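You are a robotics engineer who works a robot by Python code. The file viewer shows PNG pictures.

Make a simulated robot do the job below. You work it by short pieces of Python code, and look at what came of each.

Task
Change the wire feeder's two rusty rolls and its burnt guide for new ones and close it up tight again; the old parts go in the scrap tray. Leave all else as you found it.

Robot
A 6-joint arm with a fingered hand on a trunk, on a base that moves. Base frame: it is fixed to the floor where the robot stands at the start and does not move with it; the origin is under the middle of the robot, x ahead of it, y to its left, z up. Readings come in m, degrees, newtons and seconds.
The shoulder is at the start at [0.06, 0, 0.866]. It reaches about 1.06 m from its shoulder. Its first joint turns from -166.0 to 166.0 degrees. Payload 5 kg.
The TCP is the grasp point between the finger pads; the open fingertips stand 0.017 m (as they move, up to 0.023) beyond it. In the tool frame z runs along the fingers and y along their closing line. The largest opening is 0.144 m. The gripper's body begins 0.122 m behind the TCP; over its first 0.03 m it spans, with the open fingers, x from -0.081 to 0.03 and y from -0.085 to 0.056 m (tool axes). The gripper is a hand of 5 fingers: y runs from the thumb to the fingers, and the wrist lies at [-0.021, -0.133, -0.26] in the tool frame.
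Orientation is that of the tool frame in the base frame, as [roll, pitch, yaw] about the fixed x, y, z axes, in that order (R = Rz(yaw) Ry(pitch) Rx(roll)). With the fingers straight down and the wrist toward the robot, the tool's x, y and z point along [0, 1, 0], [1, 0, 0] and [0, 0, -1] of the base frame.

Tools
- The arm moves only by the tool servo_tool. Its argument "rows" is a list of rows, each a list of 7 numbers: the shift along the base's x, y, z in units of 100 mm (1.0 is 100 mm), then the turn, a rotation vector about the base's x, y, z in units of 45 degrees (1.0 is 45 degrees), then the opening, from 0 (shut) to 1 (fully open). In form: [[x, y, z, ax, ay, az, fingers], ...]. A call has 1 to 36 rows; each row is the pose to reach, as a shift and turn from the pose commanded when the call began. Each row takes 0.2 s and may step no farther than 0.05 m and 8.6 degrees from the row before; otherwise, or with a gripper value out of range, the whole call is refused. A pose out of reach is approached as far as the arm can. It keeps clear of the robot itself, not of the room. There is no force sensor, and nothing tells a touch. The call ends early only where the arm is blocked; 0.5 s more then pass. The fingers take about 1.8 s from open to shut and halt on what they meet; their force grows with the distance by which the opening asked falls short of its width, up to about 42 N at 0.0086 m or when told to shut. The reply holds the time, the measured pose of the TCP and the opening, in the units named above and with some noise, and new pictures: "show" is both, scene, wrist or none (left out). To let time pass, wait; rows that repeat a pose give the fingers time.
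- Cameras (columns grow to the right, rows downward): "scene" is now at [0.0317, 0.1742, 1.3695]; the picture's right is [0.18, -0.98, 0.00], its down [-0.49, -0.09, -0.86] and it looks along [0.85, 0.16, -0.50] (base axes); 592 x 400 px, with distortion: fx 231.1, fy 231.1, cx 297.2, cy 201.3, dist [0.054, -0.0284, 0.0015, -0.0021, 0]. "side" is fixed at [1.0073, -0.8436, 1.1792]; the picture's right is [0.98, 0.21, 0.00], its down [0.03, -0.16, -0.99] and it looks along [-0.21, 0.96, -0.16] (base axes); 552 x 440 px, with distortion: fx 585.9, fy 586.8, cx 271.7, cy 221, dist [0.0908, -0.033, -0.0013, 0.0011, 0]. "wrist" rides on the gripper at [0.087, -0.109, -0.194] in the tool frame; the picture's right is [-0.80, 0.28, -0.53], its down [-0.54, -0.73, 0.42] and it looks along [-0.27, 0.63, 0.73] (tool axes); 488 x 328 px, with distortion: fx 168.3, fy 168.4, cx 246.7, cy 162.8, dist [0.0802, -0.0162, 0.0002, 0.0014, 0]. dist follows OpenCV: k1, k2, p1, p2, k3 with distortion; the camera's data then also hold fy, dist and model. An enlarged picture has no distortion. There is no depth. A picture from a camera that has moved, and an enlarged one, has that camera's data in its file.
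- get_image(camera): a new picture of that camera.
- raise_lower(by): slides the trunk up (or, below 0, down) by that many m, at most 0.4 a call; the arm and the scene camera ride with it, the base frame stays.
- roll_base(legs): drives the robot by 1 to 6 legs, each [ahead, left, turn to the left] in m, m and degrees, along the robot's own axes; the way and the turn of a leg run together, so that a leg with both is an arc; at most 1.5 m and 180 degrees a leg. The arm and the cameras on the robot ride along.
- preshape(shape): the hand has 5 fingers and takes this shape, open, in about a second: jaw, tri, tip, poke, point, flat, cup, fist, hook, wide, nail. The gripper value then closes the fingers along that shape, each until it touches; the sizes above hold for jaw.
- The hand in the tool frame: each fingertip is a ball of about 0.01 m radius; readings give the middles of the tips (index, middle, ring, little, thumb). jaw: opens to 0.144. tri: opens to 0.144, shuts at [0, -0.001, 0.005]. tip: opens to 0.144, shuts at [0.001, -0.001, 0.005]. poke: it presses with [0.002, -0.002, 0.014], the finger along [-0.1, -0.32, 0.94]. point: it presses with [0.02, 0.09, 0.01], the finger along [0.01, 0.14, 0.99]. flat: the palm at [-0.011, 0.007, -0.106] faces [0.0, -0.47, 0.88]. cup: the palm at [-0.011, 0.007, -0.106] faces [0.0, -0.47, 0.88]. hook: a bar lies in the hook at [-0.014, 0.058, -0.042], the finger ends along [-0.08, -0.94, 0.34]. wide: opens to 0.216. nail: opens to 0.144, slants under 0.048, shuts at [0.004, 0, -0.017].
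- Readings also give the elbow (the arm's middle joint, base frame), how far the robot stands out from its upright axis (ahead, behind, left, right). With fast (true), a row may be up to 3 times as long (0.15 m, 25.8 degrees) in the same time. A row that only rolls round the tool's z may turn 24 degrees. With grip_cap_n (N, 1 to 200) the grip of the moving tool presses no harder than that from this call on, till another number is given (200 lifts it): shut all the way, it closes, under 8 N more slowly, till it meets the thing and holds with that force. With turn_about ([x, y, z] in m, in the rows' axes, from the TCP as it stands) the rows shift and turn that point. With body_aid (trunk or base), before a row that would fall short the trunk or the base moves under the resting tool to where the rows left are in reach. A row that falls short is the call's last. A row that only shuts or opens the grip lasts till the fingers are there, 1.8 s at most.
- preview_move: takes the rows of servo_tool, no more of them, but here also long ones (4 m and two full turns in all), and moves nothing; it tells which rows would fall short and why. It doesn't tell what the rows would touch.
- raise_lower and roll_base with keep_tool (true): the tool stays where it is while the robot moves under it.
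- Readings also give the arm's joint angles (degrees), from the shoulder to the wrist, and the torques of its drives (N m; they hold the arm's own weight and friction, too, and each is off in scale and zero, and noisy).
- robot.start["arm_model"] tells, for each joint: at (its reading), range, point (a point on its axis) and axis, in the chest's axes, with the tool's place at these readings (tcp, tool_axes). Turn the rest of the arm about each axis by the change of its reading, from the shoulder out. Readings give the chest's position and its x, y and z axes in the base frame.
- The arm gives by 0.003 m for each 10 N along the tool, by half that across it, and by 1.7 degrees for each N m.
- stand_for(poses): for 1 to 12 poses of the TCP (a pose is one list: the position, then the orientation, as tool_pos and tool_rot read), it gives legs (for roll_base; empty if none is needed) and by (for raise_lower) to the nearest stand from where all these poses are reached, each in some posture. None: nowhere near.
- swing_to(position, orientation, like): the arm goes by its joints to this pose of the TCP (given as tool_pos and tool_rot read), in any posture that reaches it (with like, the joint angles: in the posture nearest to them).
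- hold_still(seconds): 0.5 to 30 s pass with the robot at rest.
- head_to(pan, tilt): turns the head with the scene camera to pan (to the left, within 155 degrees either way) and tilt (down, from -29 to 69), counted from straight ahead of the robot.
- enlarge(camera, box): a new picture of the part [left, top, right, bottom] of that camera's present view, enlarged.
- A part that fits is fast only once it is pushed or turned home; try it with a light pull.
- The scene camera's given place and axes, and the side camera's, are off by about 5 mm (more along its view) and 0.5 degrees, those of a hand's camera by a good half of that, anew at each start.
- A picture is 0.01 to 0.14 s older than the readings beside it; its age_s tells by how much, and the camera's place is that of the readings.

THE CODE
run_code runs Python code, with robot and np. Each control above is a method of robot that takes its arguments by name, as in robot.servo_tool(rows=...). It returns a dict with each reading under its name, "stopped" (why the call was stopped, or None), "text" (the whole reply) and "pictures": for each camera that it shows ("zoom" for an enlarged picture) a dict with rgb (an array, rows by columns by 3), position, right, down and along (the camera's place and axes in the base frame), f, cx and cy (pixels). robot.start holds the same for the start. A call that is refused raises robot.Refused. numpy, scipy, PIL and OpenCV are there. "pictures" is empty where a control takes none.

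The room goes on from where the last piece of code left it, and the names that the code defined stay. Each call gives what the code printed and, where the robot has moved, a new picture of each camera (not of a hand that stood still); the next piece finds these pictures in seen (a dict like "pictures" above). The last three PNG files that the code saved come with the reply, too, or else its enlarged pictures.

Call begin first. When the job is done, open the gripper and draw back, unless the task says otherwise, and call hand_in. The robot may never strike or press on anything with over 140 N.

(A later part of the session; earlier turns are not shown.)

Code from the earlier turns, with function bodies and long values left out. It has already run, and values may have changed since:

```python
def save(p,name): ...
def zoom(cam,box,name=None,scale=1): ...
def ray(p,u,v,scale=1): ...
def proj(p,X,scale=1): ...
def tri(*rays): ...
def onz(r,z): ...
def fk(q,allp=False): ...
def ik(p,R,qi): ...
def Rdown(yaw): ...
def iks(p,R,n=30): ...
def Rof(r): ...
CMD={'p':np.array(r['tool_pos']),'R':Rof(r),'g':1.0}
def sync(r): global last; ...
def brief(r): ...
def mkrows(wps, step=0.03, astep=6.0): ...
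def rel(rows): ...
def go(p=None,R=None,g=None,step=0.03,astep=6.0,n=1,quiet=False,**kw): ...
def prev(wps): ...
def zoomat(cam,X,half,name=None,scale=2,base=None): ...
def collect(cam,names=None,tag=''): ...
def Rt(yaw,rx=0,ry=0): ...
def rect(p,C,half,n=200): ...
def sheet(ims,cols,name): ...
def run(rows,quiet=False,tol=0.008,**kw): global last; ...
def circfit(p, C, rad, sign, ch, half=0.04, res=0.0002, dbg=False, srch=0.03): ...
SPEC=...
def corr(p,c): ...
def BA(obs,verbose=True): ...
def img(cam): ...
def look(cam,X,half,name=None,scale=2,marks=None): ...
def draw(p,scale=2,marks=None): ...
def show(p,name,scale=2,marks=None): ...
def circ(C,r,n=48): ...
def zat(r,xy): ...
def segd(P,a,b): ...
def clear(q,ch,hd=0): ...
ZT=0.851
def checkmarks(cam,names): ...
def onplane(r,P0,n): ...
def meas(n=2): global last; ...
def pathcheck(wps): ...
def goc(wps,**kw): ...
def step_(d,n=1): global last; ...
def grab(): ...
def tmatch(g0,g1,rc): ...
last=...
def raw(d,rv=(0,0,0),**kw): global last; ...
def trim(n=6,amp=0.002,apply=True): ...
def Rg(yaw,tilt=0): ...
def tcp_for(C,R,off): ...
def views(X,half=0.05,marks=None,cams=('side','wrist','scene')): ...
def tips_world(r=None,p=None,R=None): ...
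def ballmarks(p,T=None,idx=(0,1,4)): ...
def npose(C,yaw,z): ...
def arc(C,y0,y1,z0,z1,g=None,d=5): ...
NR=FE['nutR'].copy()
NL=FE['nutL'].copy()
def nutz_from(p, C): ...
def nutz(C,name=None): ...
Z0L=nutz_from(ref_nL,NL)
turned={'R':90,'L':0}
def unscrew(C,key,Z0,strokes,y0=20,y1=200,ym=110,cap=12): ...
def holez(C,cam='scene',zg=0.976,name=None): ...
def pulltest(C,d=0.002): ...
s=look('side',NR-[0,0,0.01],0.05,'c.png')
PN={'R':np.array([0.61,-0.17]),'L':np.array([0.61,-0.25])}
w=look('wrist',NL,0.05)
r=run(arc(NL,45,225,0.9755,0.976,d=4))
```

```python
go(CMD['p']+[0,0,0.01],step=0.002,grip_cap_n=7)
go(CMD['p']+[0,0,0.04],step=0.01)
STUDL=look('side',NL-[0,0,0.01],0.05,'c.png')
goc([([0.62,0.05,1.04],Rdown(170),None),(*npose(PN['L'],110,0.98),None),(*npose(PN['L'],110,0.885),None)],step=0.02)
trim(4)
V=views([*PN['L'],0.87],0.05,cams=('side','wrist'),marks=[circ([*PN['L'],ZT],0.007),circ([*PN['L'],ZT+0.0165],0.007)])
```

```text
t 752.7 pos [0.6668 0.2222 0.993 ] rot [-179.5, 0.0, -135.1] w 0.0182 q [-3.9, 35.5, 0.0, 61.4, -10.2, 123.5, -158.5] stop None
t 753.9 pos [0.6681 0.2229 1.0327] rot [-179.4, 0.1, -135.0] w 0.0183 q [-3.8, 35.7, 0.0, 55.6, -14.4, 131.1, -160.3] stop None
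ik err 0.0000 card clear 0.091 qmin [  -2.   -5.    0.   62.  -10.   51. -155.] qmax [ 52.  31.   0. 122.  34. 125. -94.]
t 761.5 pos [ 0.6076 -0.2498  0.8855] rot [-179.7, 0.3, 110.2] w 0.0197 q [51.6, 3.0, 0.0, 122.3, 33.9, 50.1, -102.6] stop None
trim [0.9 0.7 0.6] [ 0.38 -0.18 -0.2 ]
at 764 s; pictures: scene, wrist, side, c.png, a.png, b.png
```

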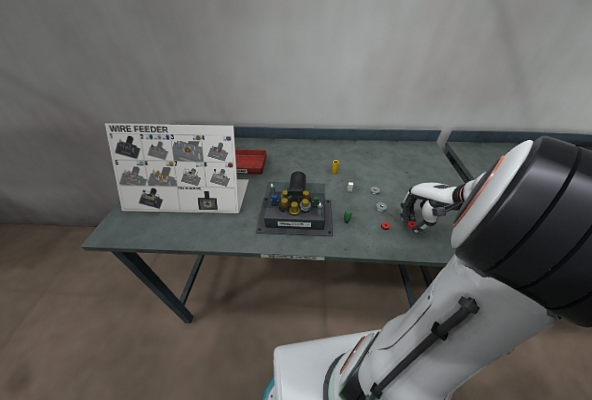

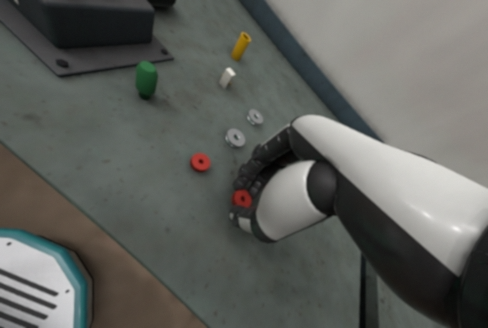

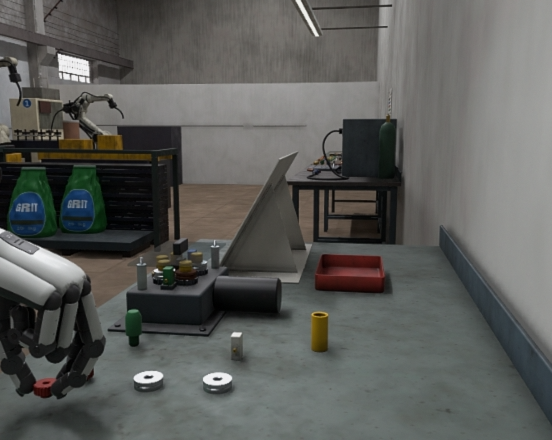

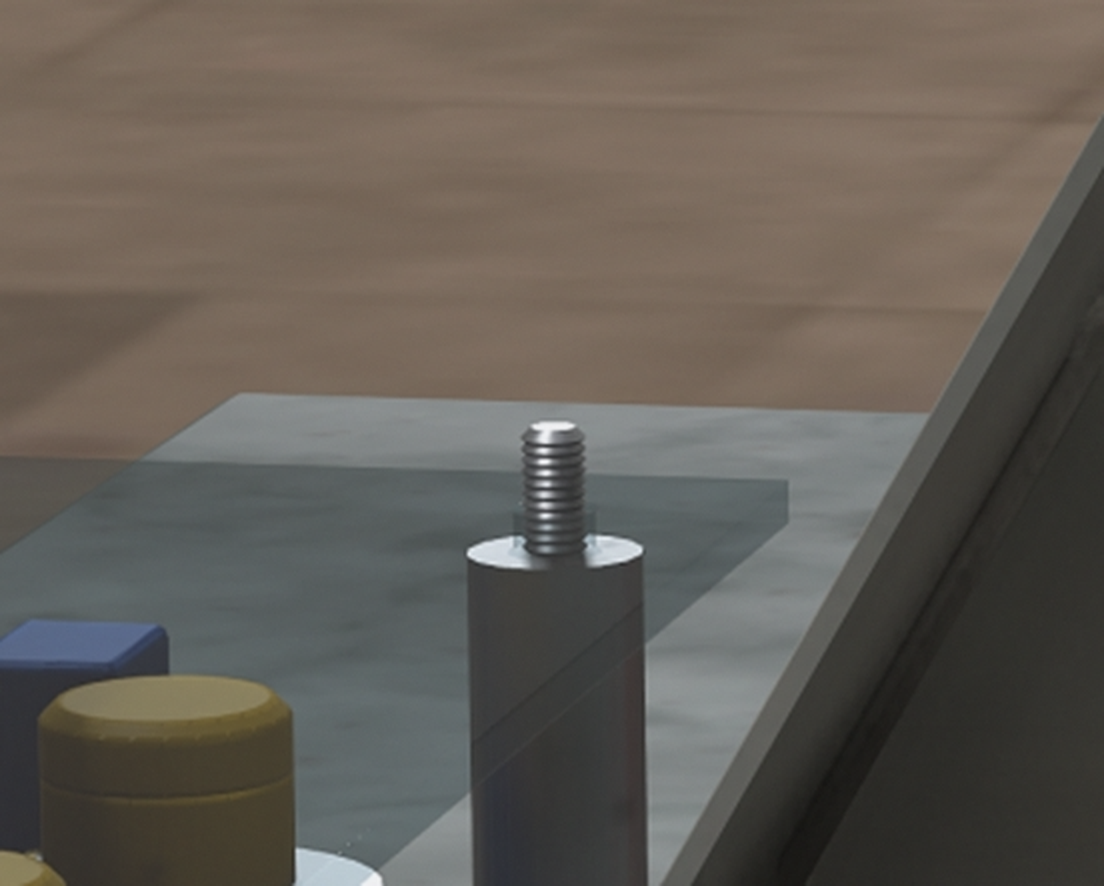

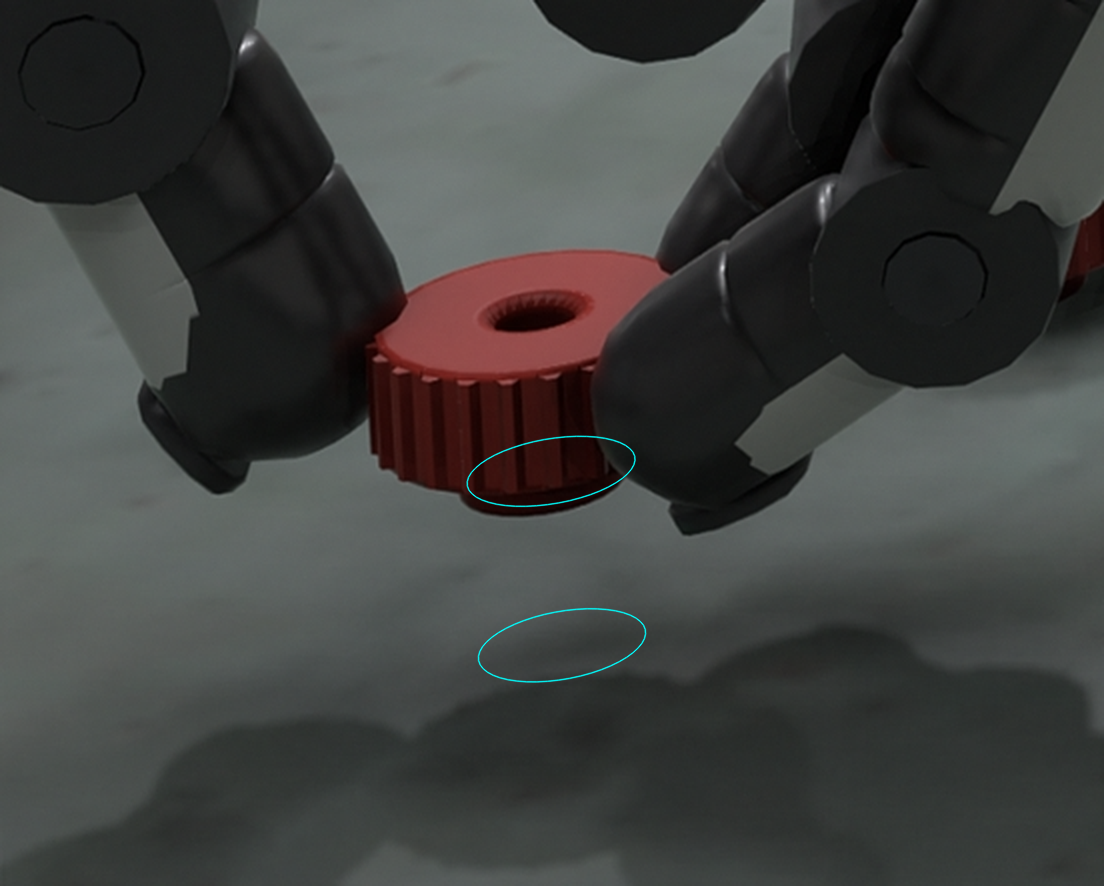

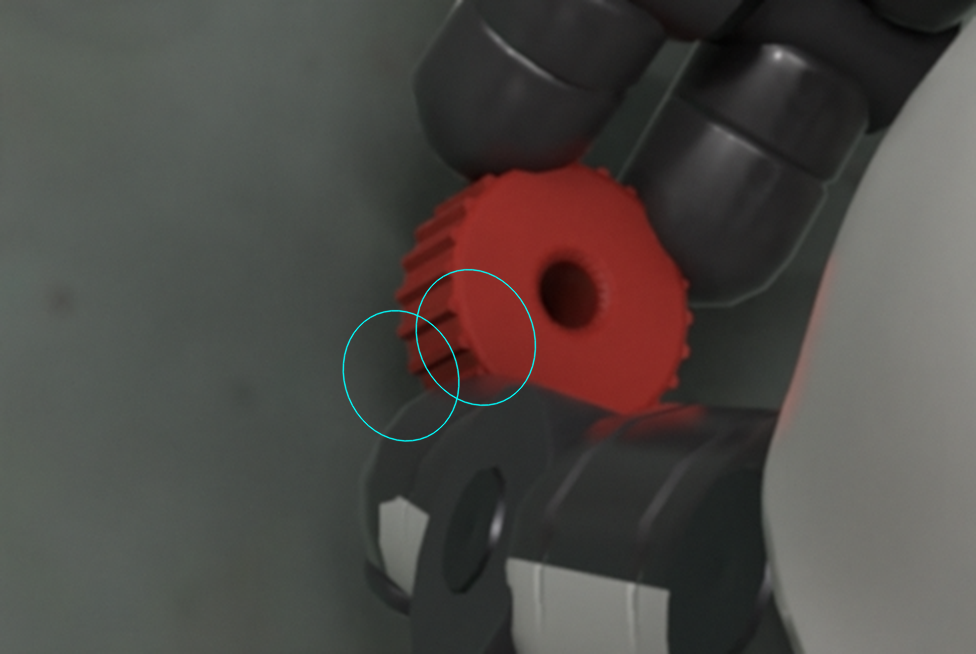

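```python
go(*npose(PN['L'],110,0.8688),step=0.003)
go(g=0.3,n=3); go(n=1)
go(*npose(PN['L'],110,1.03),step=0.02)
FA=3.2; FC=np.array([0.6298,0.1382]); FX=np.array([np.cos(np.radians(FA)),np.sin(np.radians(FA)),0]);FY=np.array([-FX[1],FX[0],0])
def F(x,y,z): return np.array([FC[0],FC[1],z])+x*FX+y*FY
goc([(F(0,0,1.04),Rdown(93.2),0.22),(F(0,0,1.005),None,None)])
trim()
go(F(0,0,0.9775),step=0.005)
robot.head_to(pan=-2,tilt=45)
COV0=look('scene',F(0,0,0.96),0.14); COV0s=look('side',F(0,0,0.96),0.11)
V=views(F(0,0,0.97),0.07)
```

```text
t 765.6 pos [ 0.6108 -0.2486  0.87  ] rot [-179.8, -0.2, 109.7] w 0.0189 q [51.6, 4.7, 0.0, 122.8, 36.3, 48.4, -103.8] stop None
t 767.9 pos [ 0.6108 -0.2485  0.8704] rot [-179.8, -0.2, 109.7] w 0.042 q [51.6, 4.7, 0.0, 122.8, 36.3, 48.4, -103.8] stop None
t 768.2 pos [ 0.6108 -0.2485  0.8704] rot [-179.8, -0.2, 109.7] w 0.042 q [51.6, 4.7, 0.0, 122.8, 36.3, 48.4, -103.8] stop None
t 770.5 pos [ 0.6104 -0.25    1.0302] rot [-179.9, -0.2, 109.7] w 0.042 q [51.6, -4.7, 0.0, 109.1, 17.0, 69.0, -90.0] stop None
ik err 0.0000 card clear 0.157 qmin [-13. -18.   0. 112. -35.  46. -85.] qmax [ 48.  -8.   0. 121.  17.  66.  26.]
t 774.6 pos [0.6312 0.1383 1.0068] rot [179.9, -0.2, 93.0] w 0.0309 q [-12.0, -9.8, 0.0, 117.6, -33.7, 46.0, 24.5] stop None
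trim [-1.6 -0.  -0.5] [-0.2   0.06  0.2 ]
t 780.5 pos [0.6291 0.1396 0.9777] rot [179.9, -0.2, 93.0] w 0.0309 q [-12.2, -8.8, 0.0, 120.8, -34.9, 41.6, 28.8] stop None
at 782 s; pictures: scene, wrist, side, a.png, b.png, c.png
```

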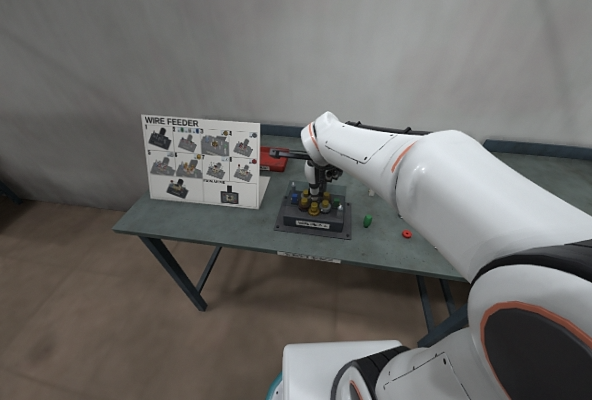

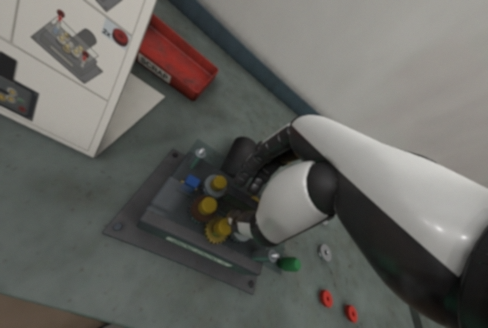

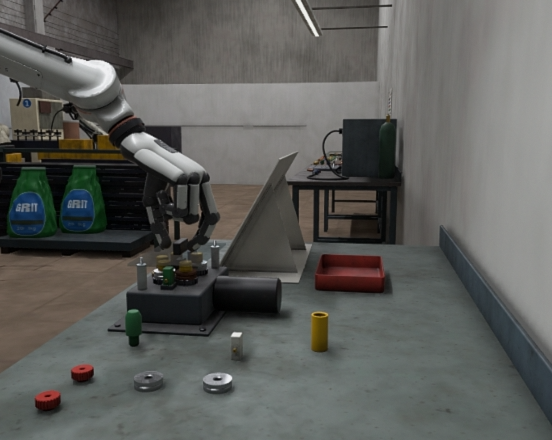

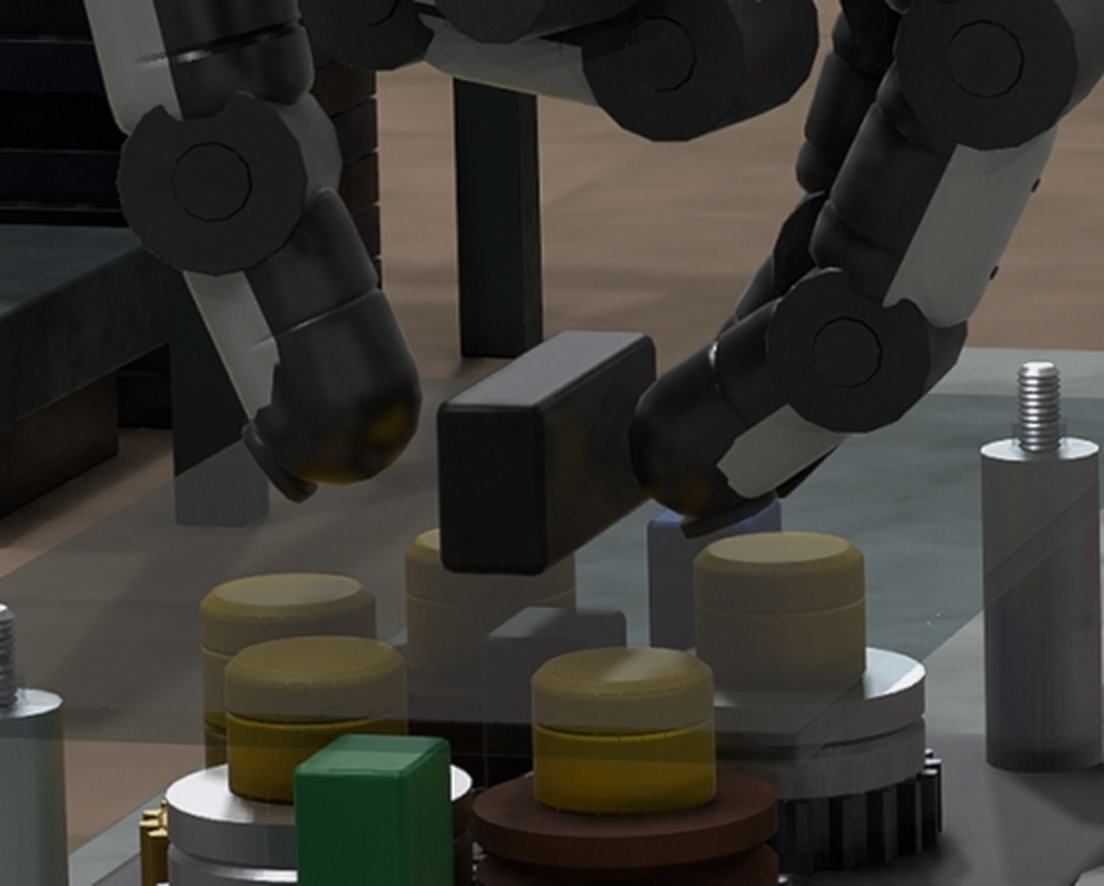

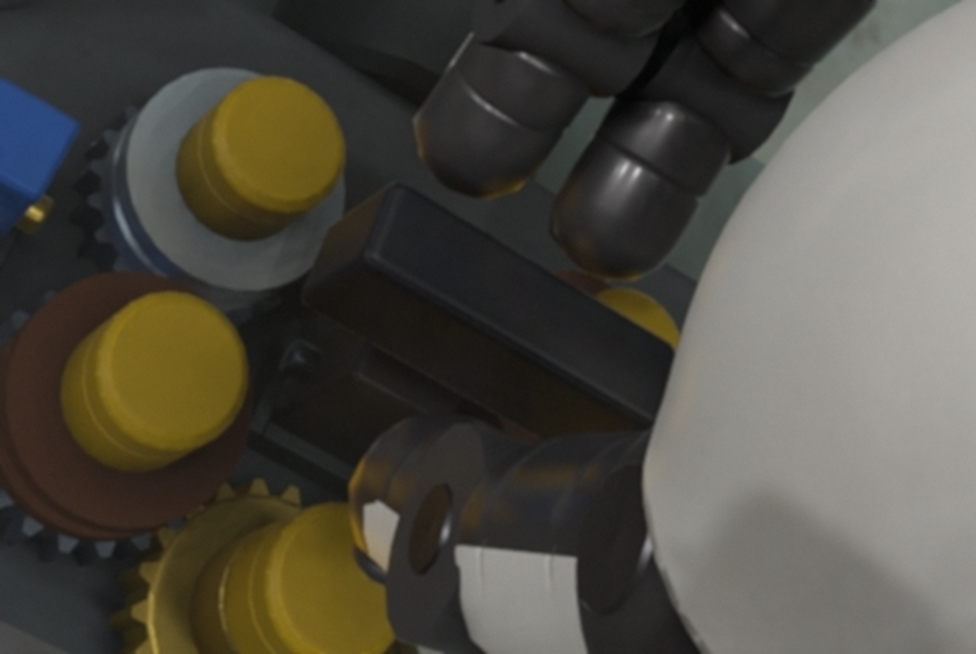

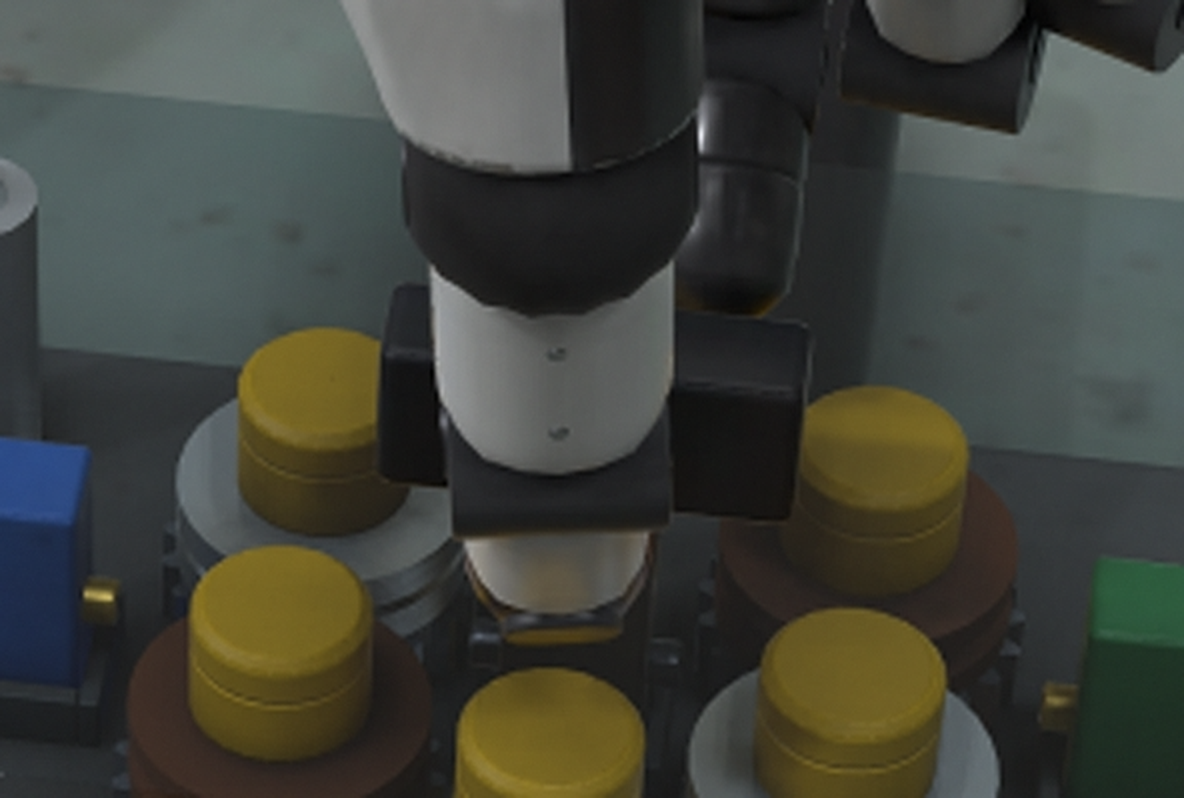

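```python
r=go(g=0.0,grip_cap_n=12); r=go(n=2); print(r['fingertips'],r['joint torques'])
r=go(F(0,0,0.9815),step=0.001); print(r['joint torques'])
look('side',F(0,0,0.96),0.11,'c.png')
r=go(F(0,0,0.9925),step=0.0015); print(r['joint torques'])
V=views(F(0,0,0.97),0.12,cams=('side','scene'))
```

```text
t 782.9 pos [0.6296 0.1396 0.9779] rot [179.9, -0.2, 93.0] w 0.0096 q [-12.2, -8.8, 0.0, 120.7, -34.9, 41.6, 28.9] stop None
t 783.8 pos [0.6287 0.1386 0.9779] rot [-180.0, -0.3, 93.1] w 0.0096 q [-12.3, -8.8, 0.0, 120.8, -35.0, 41.6, 29.1] stop None
[[0.0131, 0.014, 0.0063], [-0.0116, 0.014, 0.0045], [-0.0352, -0.0079, -0.0922], [-0.0523, -0.0082, -0.0984], [0.0001, -0.0165, 0.0042]] [-1.39, -15.89, -0.32, -16.61, -0.73, -1.39, 0.19]
t 784.9 pos [0.6304 0.1399 0.9812] rot [-180.0, -0.3, 93.1] w 0.0096 q [-12.3, -8.8, 0.0, 120.4, -35.0, 42.1, 28.7] stop None
[-1.59, -17.65, -0.15, -17.8, -0.92, -1.52, 0.2]
t 786.8 pos [0.6271 0.1386 0.9928] rot [-179.9, -0.3, 93.0] w 0.0096 q [-12.2, -9.6, 0.0, 119.4, -34.4, 43.9, 26.8] stop None
[-0.59, -16.99, -0.13, -18.42, -1.0, -1.8, 0.21]
at 787 s; pictures: scene, wrist, side, c.png, a.png, b.png
```

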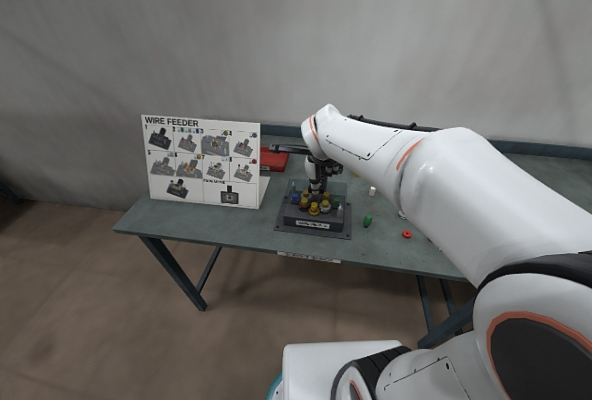

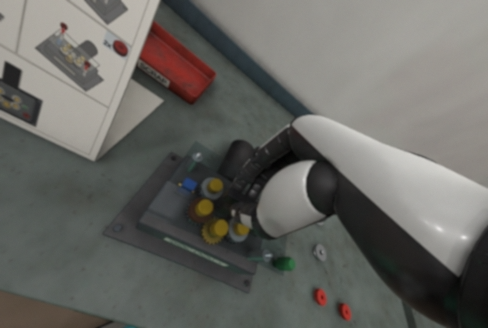

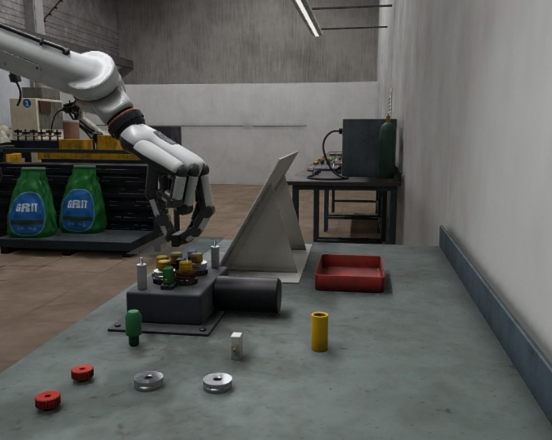

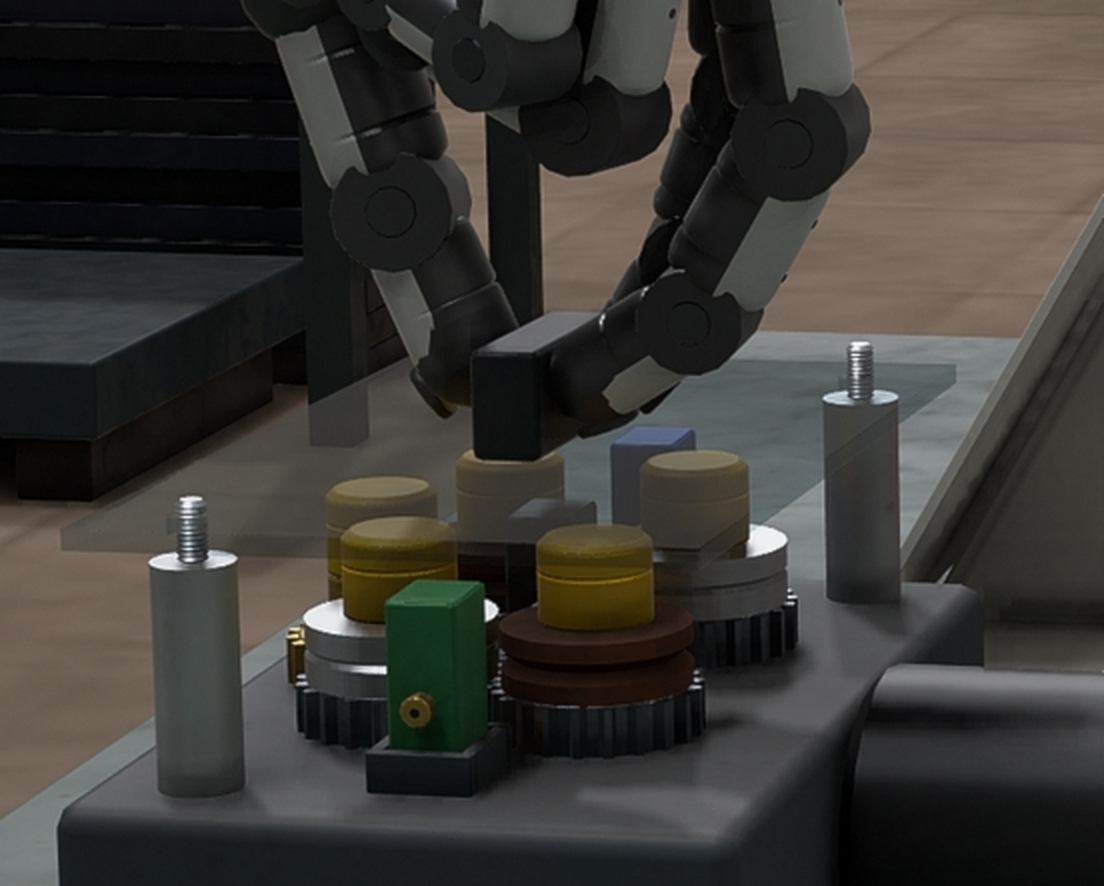

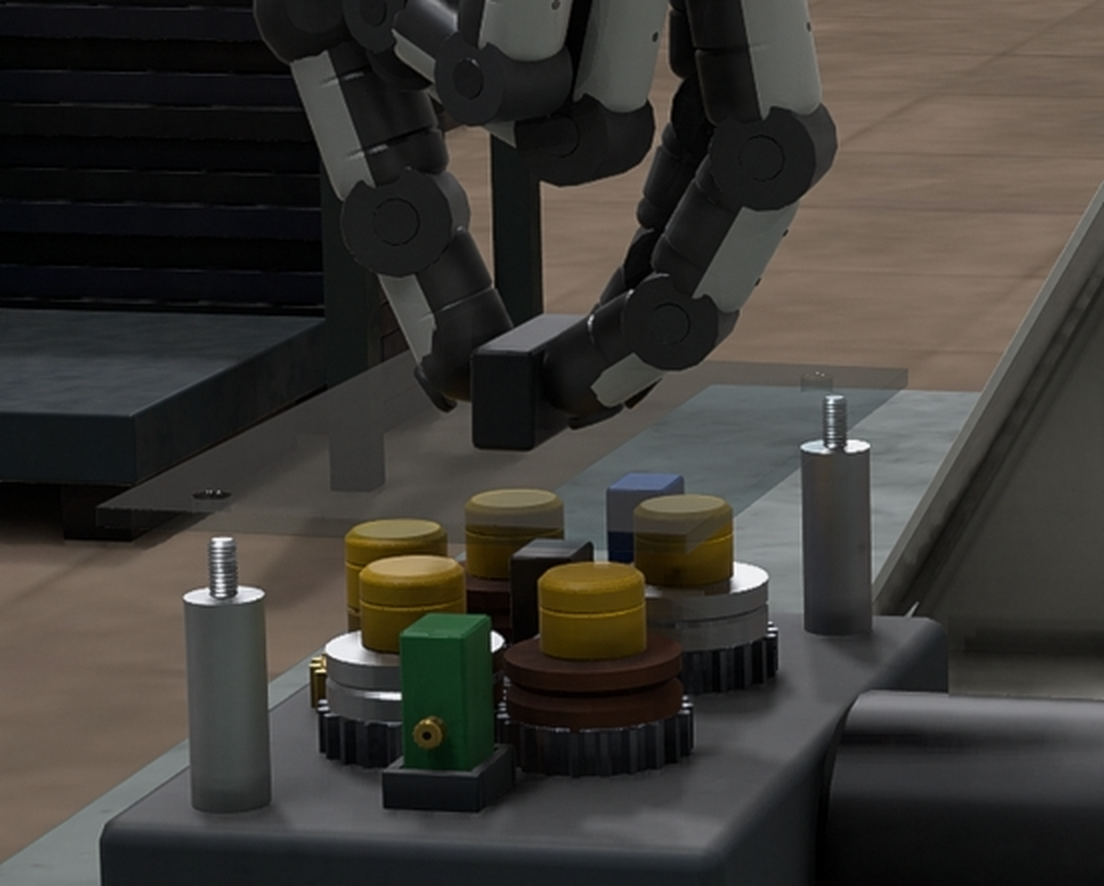

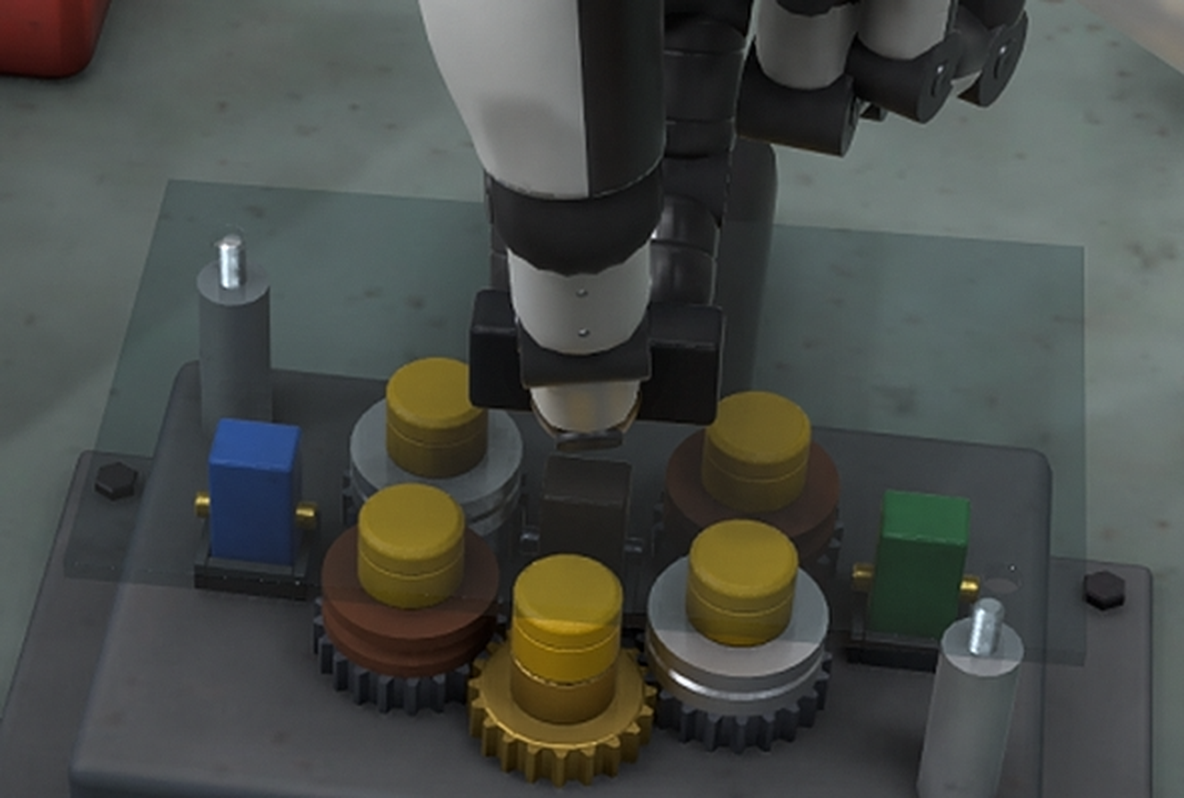

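```python
PC=np.array([0.92,-0.21])
goc([(F(0,0,1.04),None,None),([0.75,-0.15,1.03],None,None),([*PC,0.98],None,None),([*PC,0.89],None,None)],step=0.015)
trim(4)
look('side',[*PC,0.87],0.13,'c.png')
go([*PC,0.8725],step=0.003); r=go([*PC,0.8700],step=0.001); print(r['joint torques'])
V=views([*PC,0.87],0.13,cams=('side',))
```

```text
ik err 0.0000 card clear 0.159 qmin [-12. -11.   0.  62. -34.  42. -42.] qmax [ 30.  39.   0. 117.   8.  55.  24.]
t 797.2 pos [ 0.9182 -0.2098  0.8893] rot [-179.8, 0.2, 93.1] w 0.0095 q [30.2, 38.5, 0.0, 71.2, 8.0, 42.2, -41.5] stop None
trim [ 1.8 -0.8  0.1] [ 0.21 -0.16  0.1 ]
t 801.5 pos [ 0.9205 -0.2099  0.8748] rot [-179.9, -0.3, 93.2] w 0.0094 q [30.3, 39.8, 0.0, 71.3, 9.7, 40.9, -42.3] stop None
t 802.2 pos [ 0.9206 -0.2098  0.8745] rot [180.0, -0.3, 93.2] w 0.0095 q [30.3, 39.8, 0.0, 71.3, 9.7, 40.8, -42.3] stop None
[-1.83, -30.01, 0.1, -14.79, 0.47, -0.87, 0.26]
at 802 s; pictures: scene, wrist, side, c.png, a.png
```

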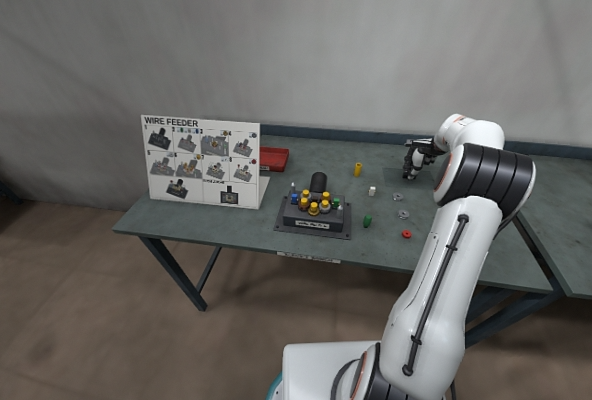

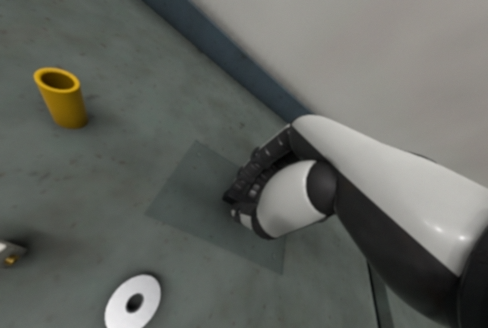

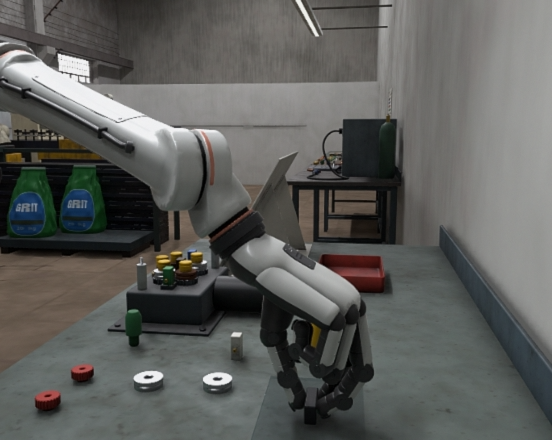

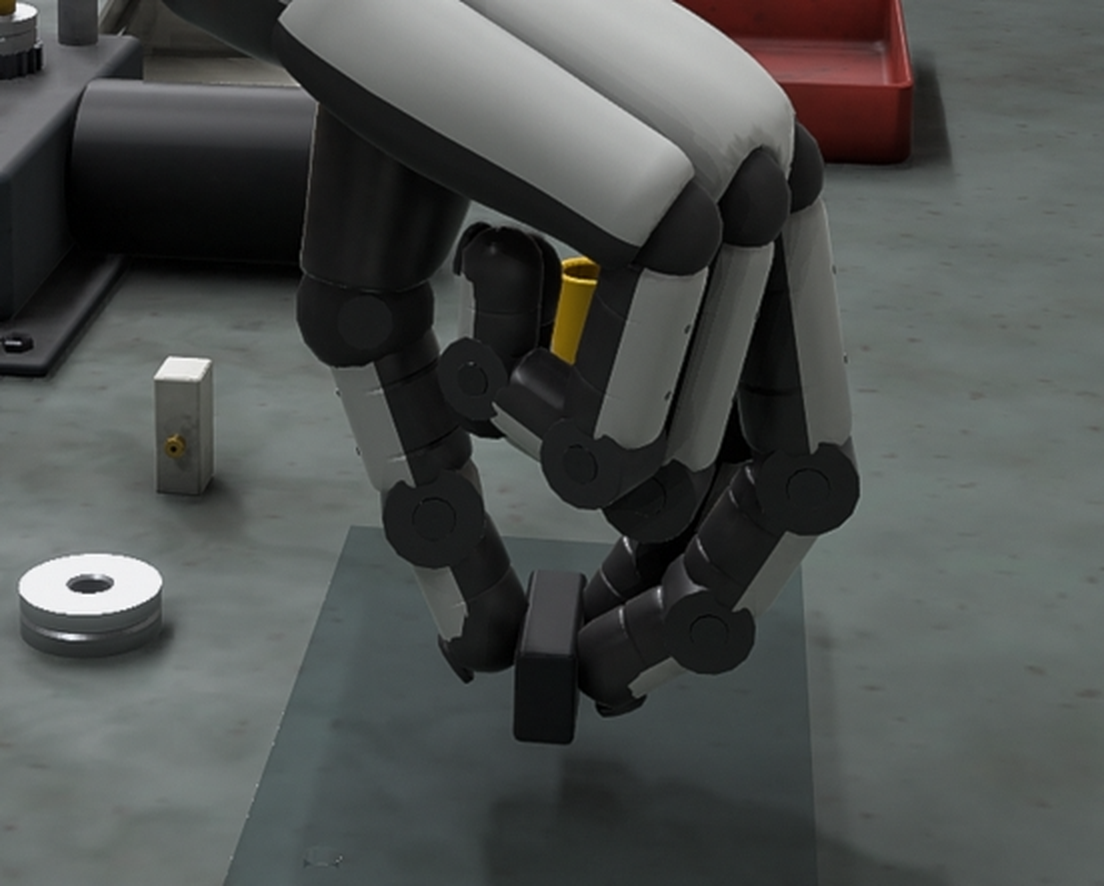

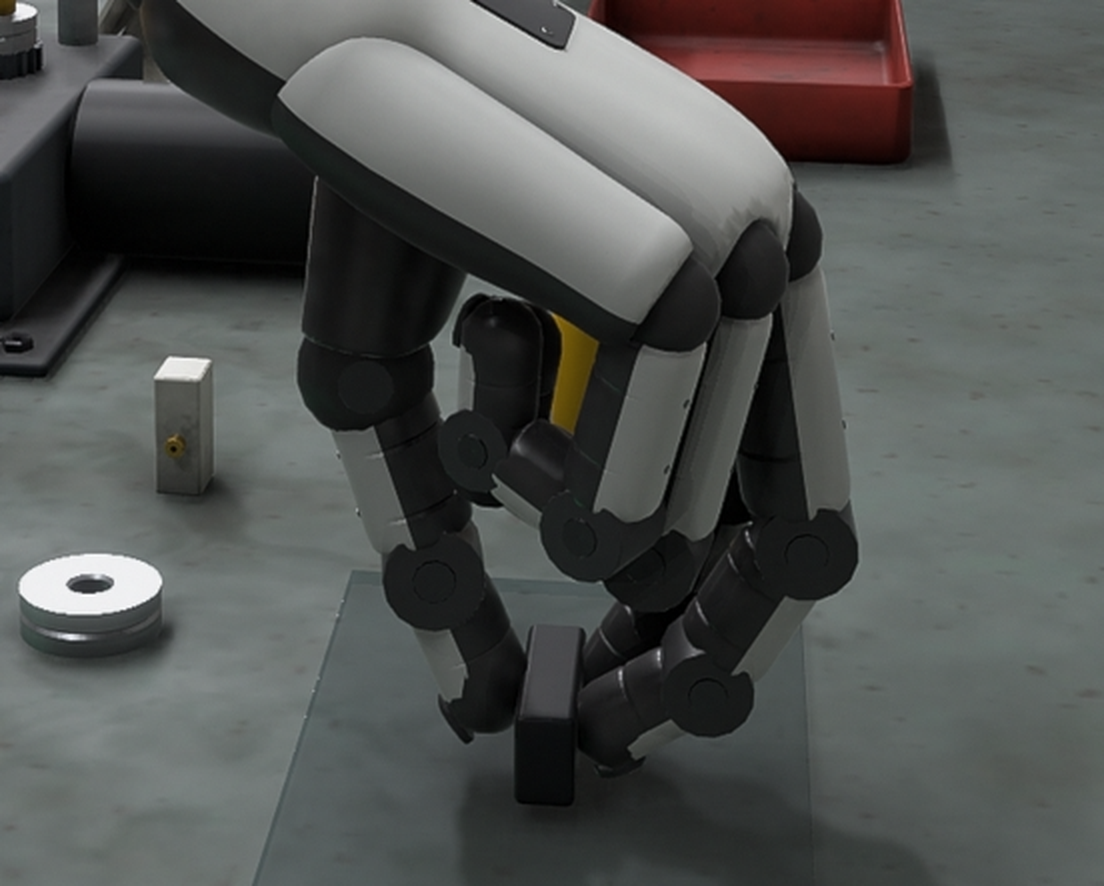

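```python
go([*PC,0.8745]); go(g=0.25,n=3); go(n=1)
go([*PC,1.0],step=0.02)
robot.head_to(pan=-8,tilt=45)
OPEN0=look('scene',F(0,0,0.935),0.085,'c.png'); OPEN0s=look('side',F(0,0,0.935),0.07)
robot.preshape(shape='tip');CMD['g']=1.0; go(g=0.165)
goc([([0.72,0.0,1.02],Rdown(140),None),(F(0,0,1.0),Rdown(183.2),None),(F(0,0,0.972),None,None)])
trim(); print(last['fingertips'])
V=views(F(0,0,0.95),0.05,cams=('side','scene'),marks=ballmarks(img('scene'),idx=(0,4)))
```

```text
t 802.6 pos [ 0.9207 -0.2099  0.8748] rot [-179.8, -0.4, 93.2] w 0.0094 q [30.4, 39.9, 0.0, 71.0, 9.5, 41.2, -42.3] stop None
t 804.5 pos [ 0.9207 -0.2103  0.8753] rot [-179.8, -0.3, 93.2] w 0.0361 q [30.4, 39.8, 0.0, 71.1, 9.4, 41.2, -42.3] stop None
t 804.8 pos [ 0.9207 -0.2103  0.8753] rot [-179.8, -0.3, 93.2] w 0.0361 q [30.4, 39.8, 0.0, 71.1, 9.4, 41.2, -42.3] stop None
t 806.7 pos [ 0.9184 -0.21    0.9991] rot [-179.8, -0.3, 93.2] w 0.036 q [30.4, 36.0, 0.0, 59.7, -0.5, 58.3, -40.5] stop None
t 811.6 pos [ 0.9183 -0.2096  0.9994] rot [-179.8, -0.3, 93.2] w 0.0202 q [30.4, 36.0, 0.0, 59.7, -0.5, 58.3, -40.5] stop None
ik err 0.0000 card clear 0.151 qmin [   7.    8.    0.   66.    3.   57. -123.] qmax [ 30.  32.   0. 100.  17.  88. -46.]
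t 816.7 pos [0.6305 0.1405 0.9714] rot [179.9, -0.3, -176.7] w 0.0223 q [6.7, 11.4, 0.0, 99.1, 15.1, 84.3, -123.4] stop None
trim [-0.4 -0.3 -0.9] [-0.06 -0.19 -0.12]
[[0.0, 0.0217, 0.0063], [-0.0119, -0.0051, -0.0672], [-0.0348, -0.0105, -0.0786], [-0.0519, -0.0116, -0.0884], [-0.0004, -0.0226, 0.0059]]
at 821 s; pictures: scene, wrist, side, c.png, a.png, b.png
```

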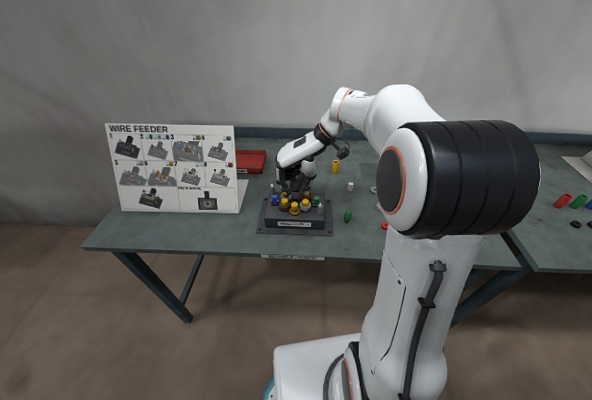

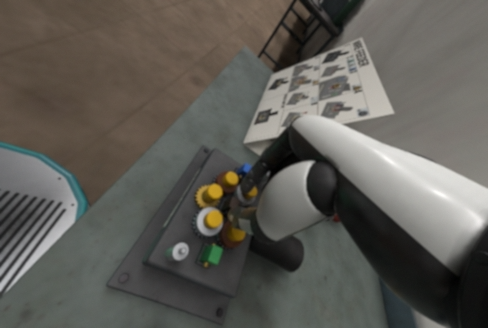

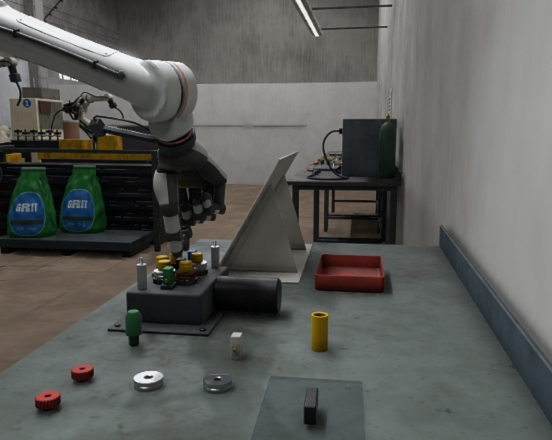

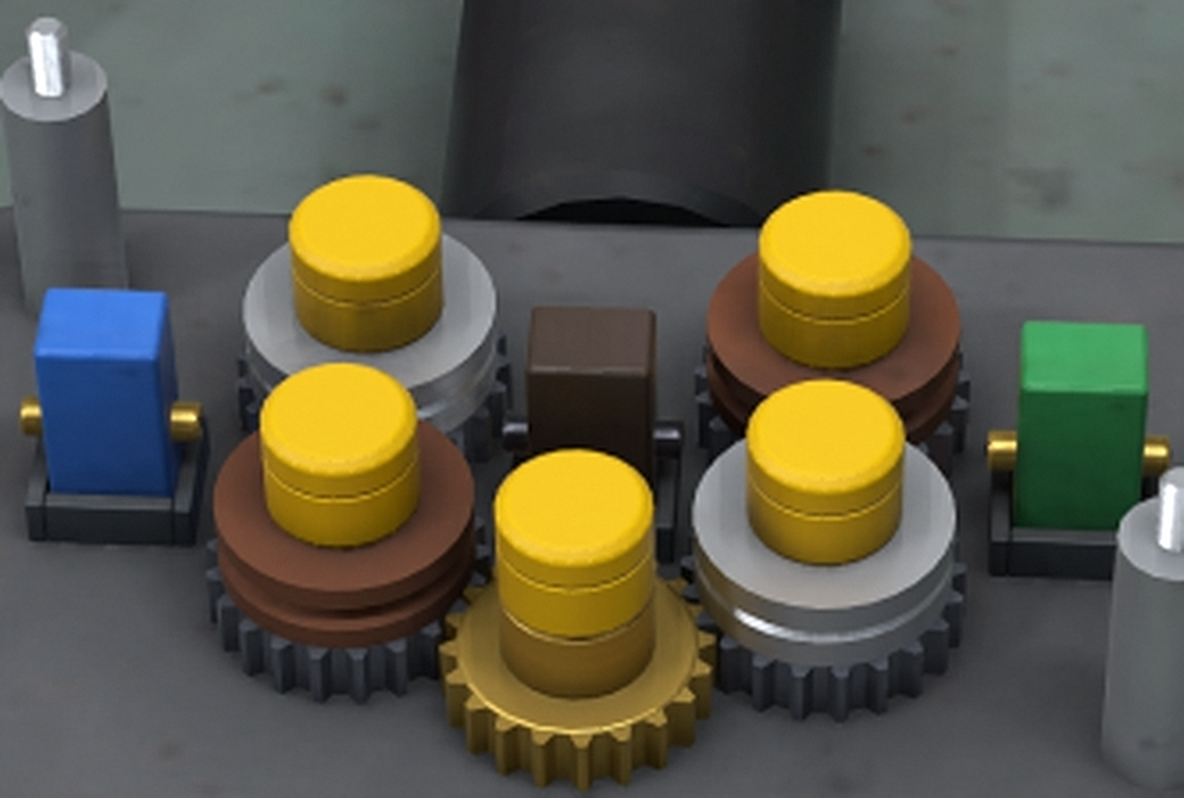

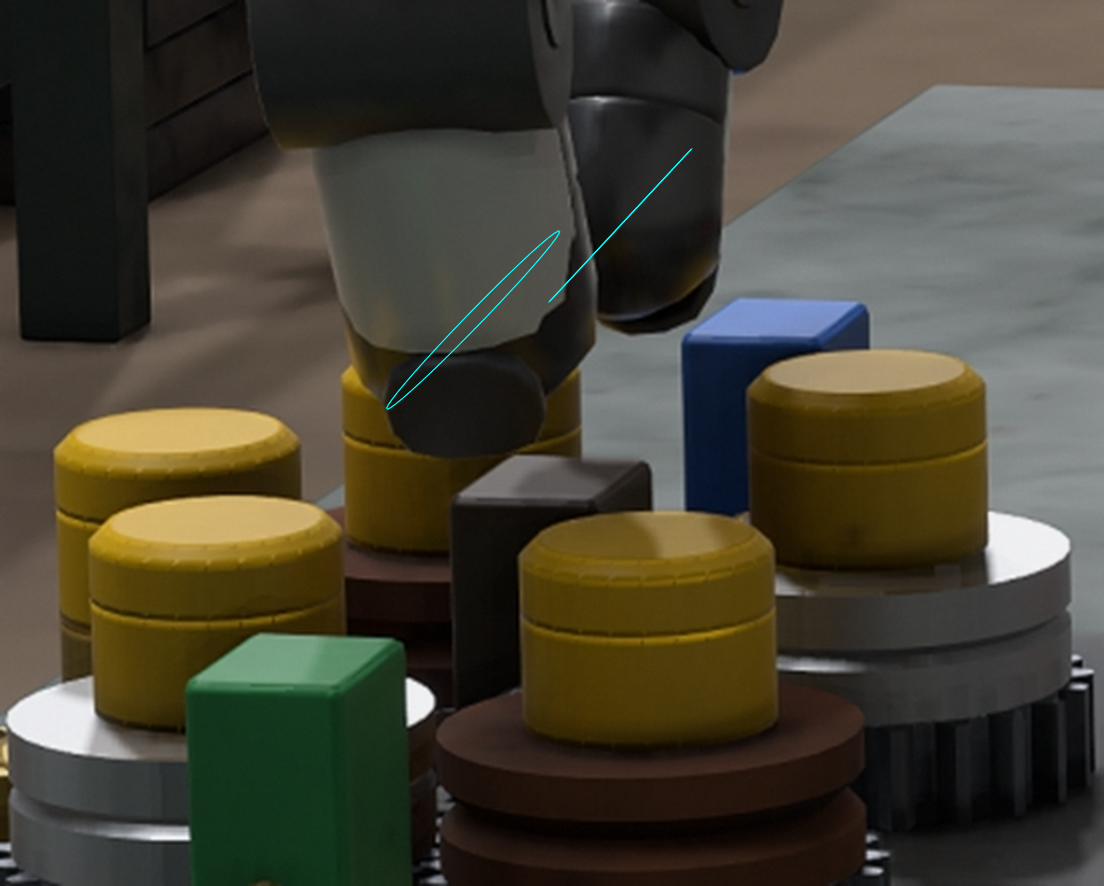

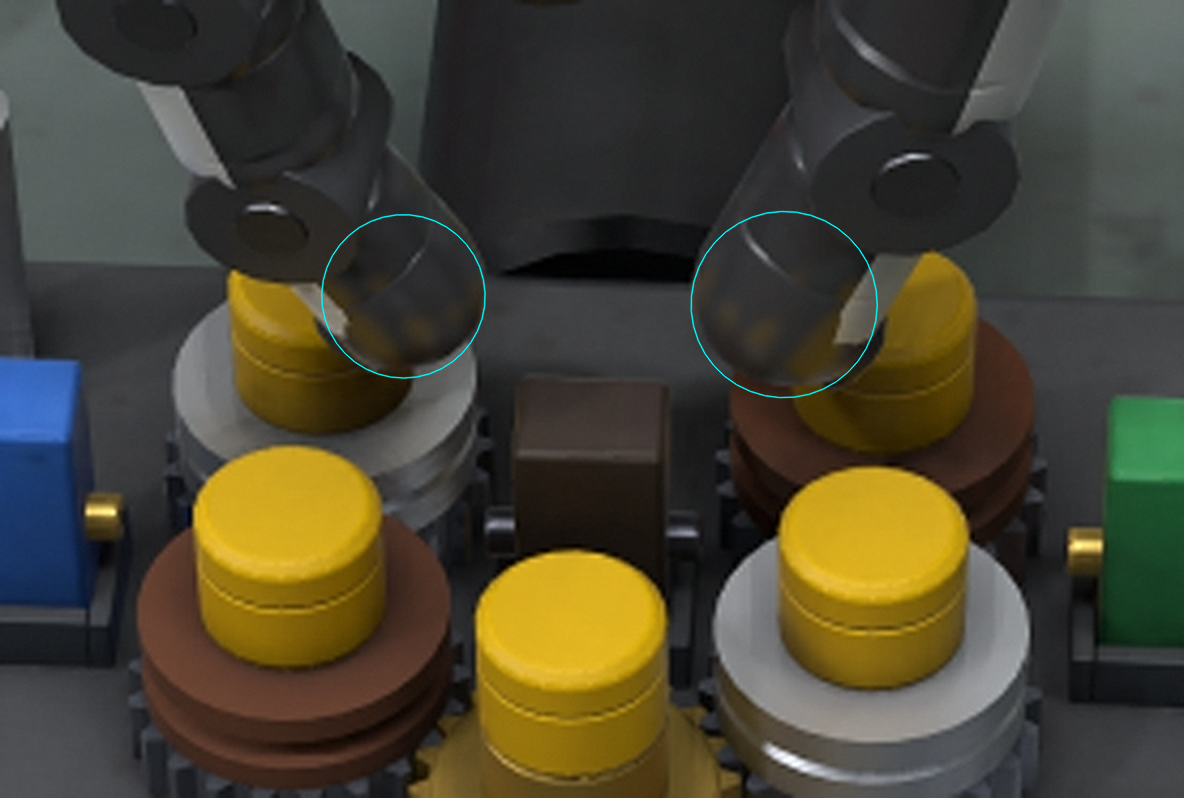

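```python
def bm(p,idx=(0,4)): return ballmarks(p,idx=idx)
def views(X,half=0.05,marks=None,cams=('side','wrist','scene'),balls=None):
    out={}
    for c,nm in zip(cams,('a.png','b.png','c.png')):
        p=look(c,X,half); out[c]=p
        show(p,nm,2,(marks or [])+(bm(p,balls) if balls else []))
    return out
RG=Rg(183.2,-1.5)
go(F(0,0,0.965),RG); t0=last['joint torques']
r=go(F(0,0,0.9495),step=0.002); print(t0,r['joint torques'],r['fingertips'])
V=views(F(0,0,0.945),0.05,cams=('side','scene','wrist'))
```

```text
t 821.5 pos [0.6296 0.1379 0.9646] rot [178.3, -0.4, -176.7] w 0.0223 q [7.6, 11.8, 0.0, 100.1, 16.9, 84.2, -125.4] stop None
t 823.4 pos [0.6296 0.1381 0.9496] rot [178.7, -0.3, -176.7] w 0.0223 q [7.6, 12.4, 0.0, 101.4, 17.9, 82.4, -126.0] stop None
[-1.18, -23.33, -0.16, -14.38, 2.03, 1.23, 0.26] [-0.84, -21.25, 0.09, -12.92, 1.51, 1.03, 0.26] [[0.0, 0.0217, 0.0063], [-0.0119, -0.0051, -0.0672], [-0.0348, -0.0105, -0.0786], [-0.0519, -0.0116, -0.0884], [-0.0003, -0.022, 0.004]]
at 823 s; pictures: scene, wrist, side, a.png, b.png, c.png
```

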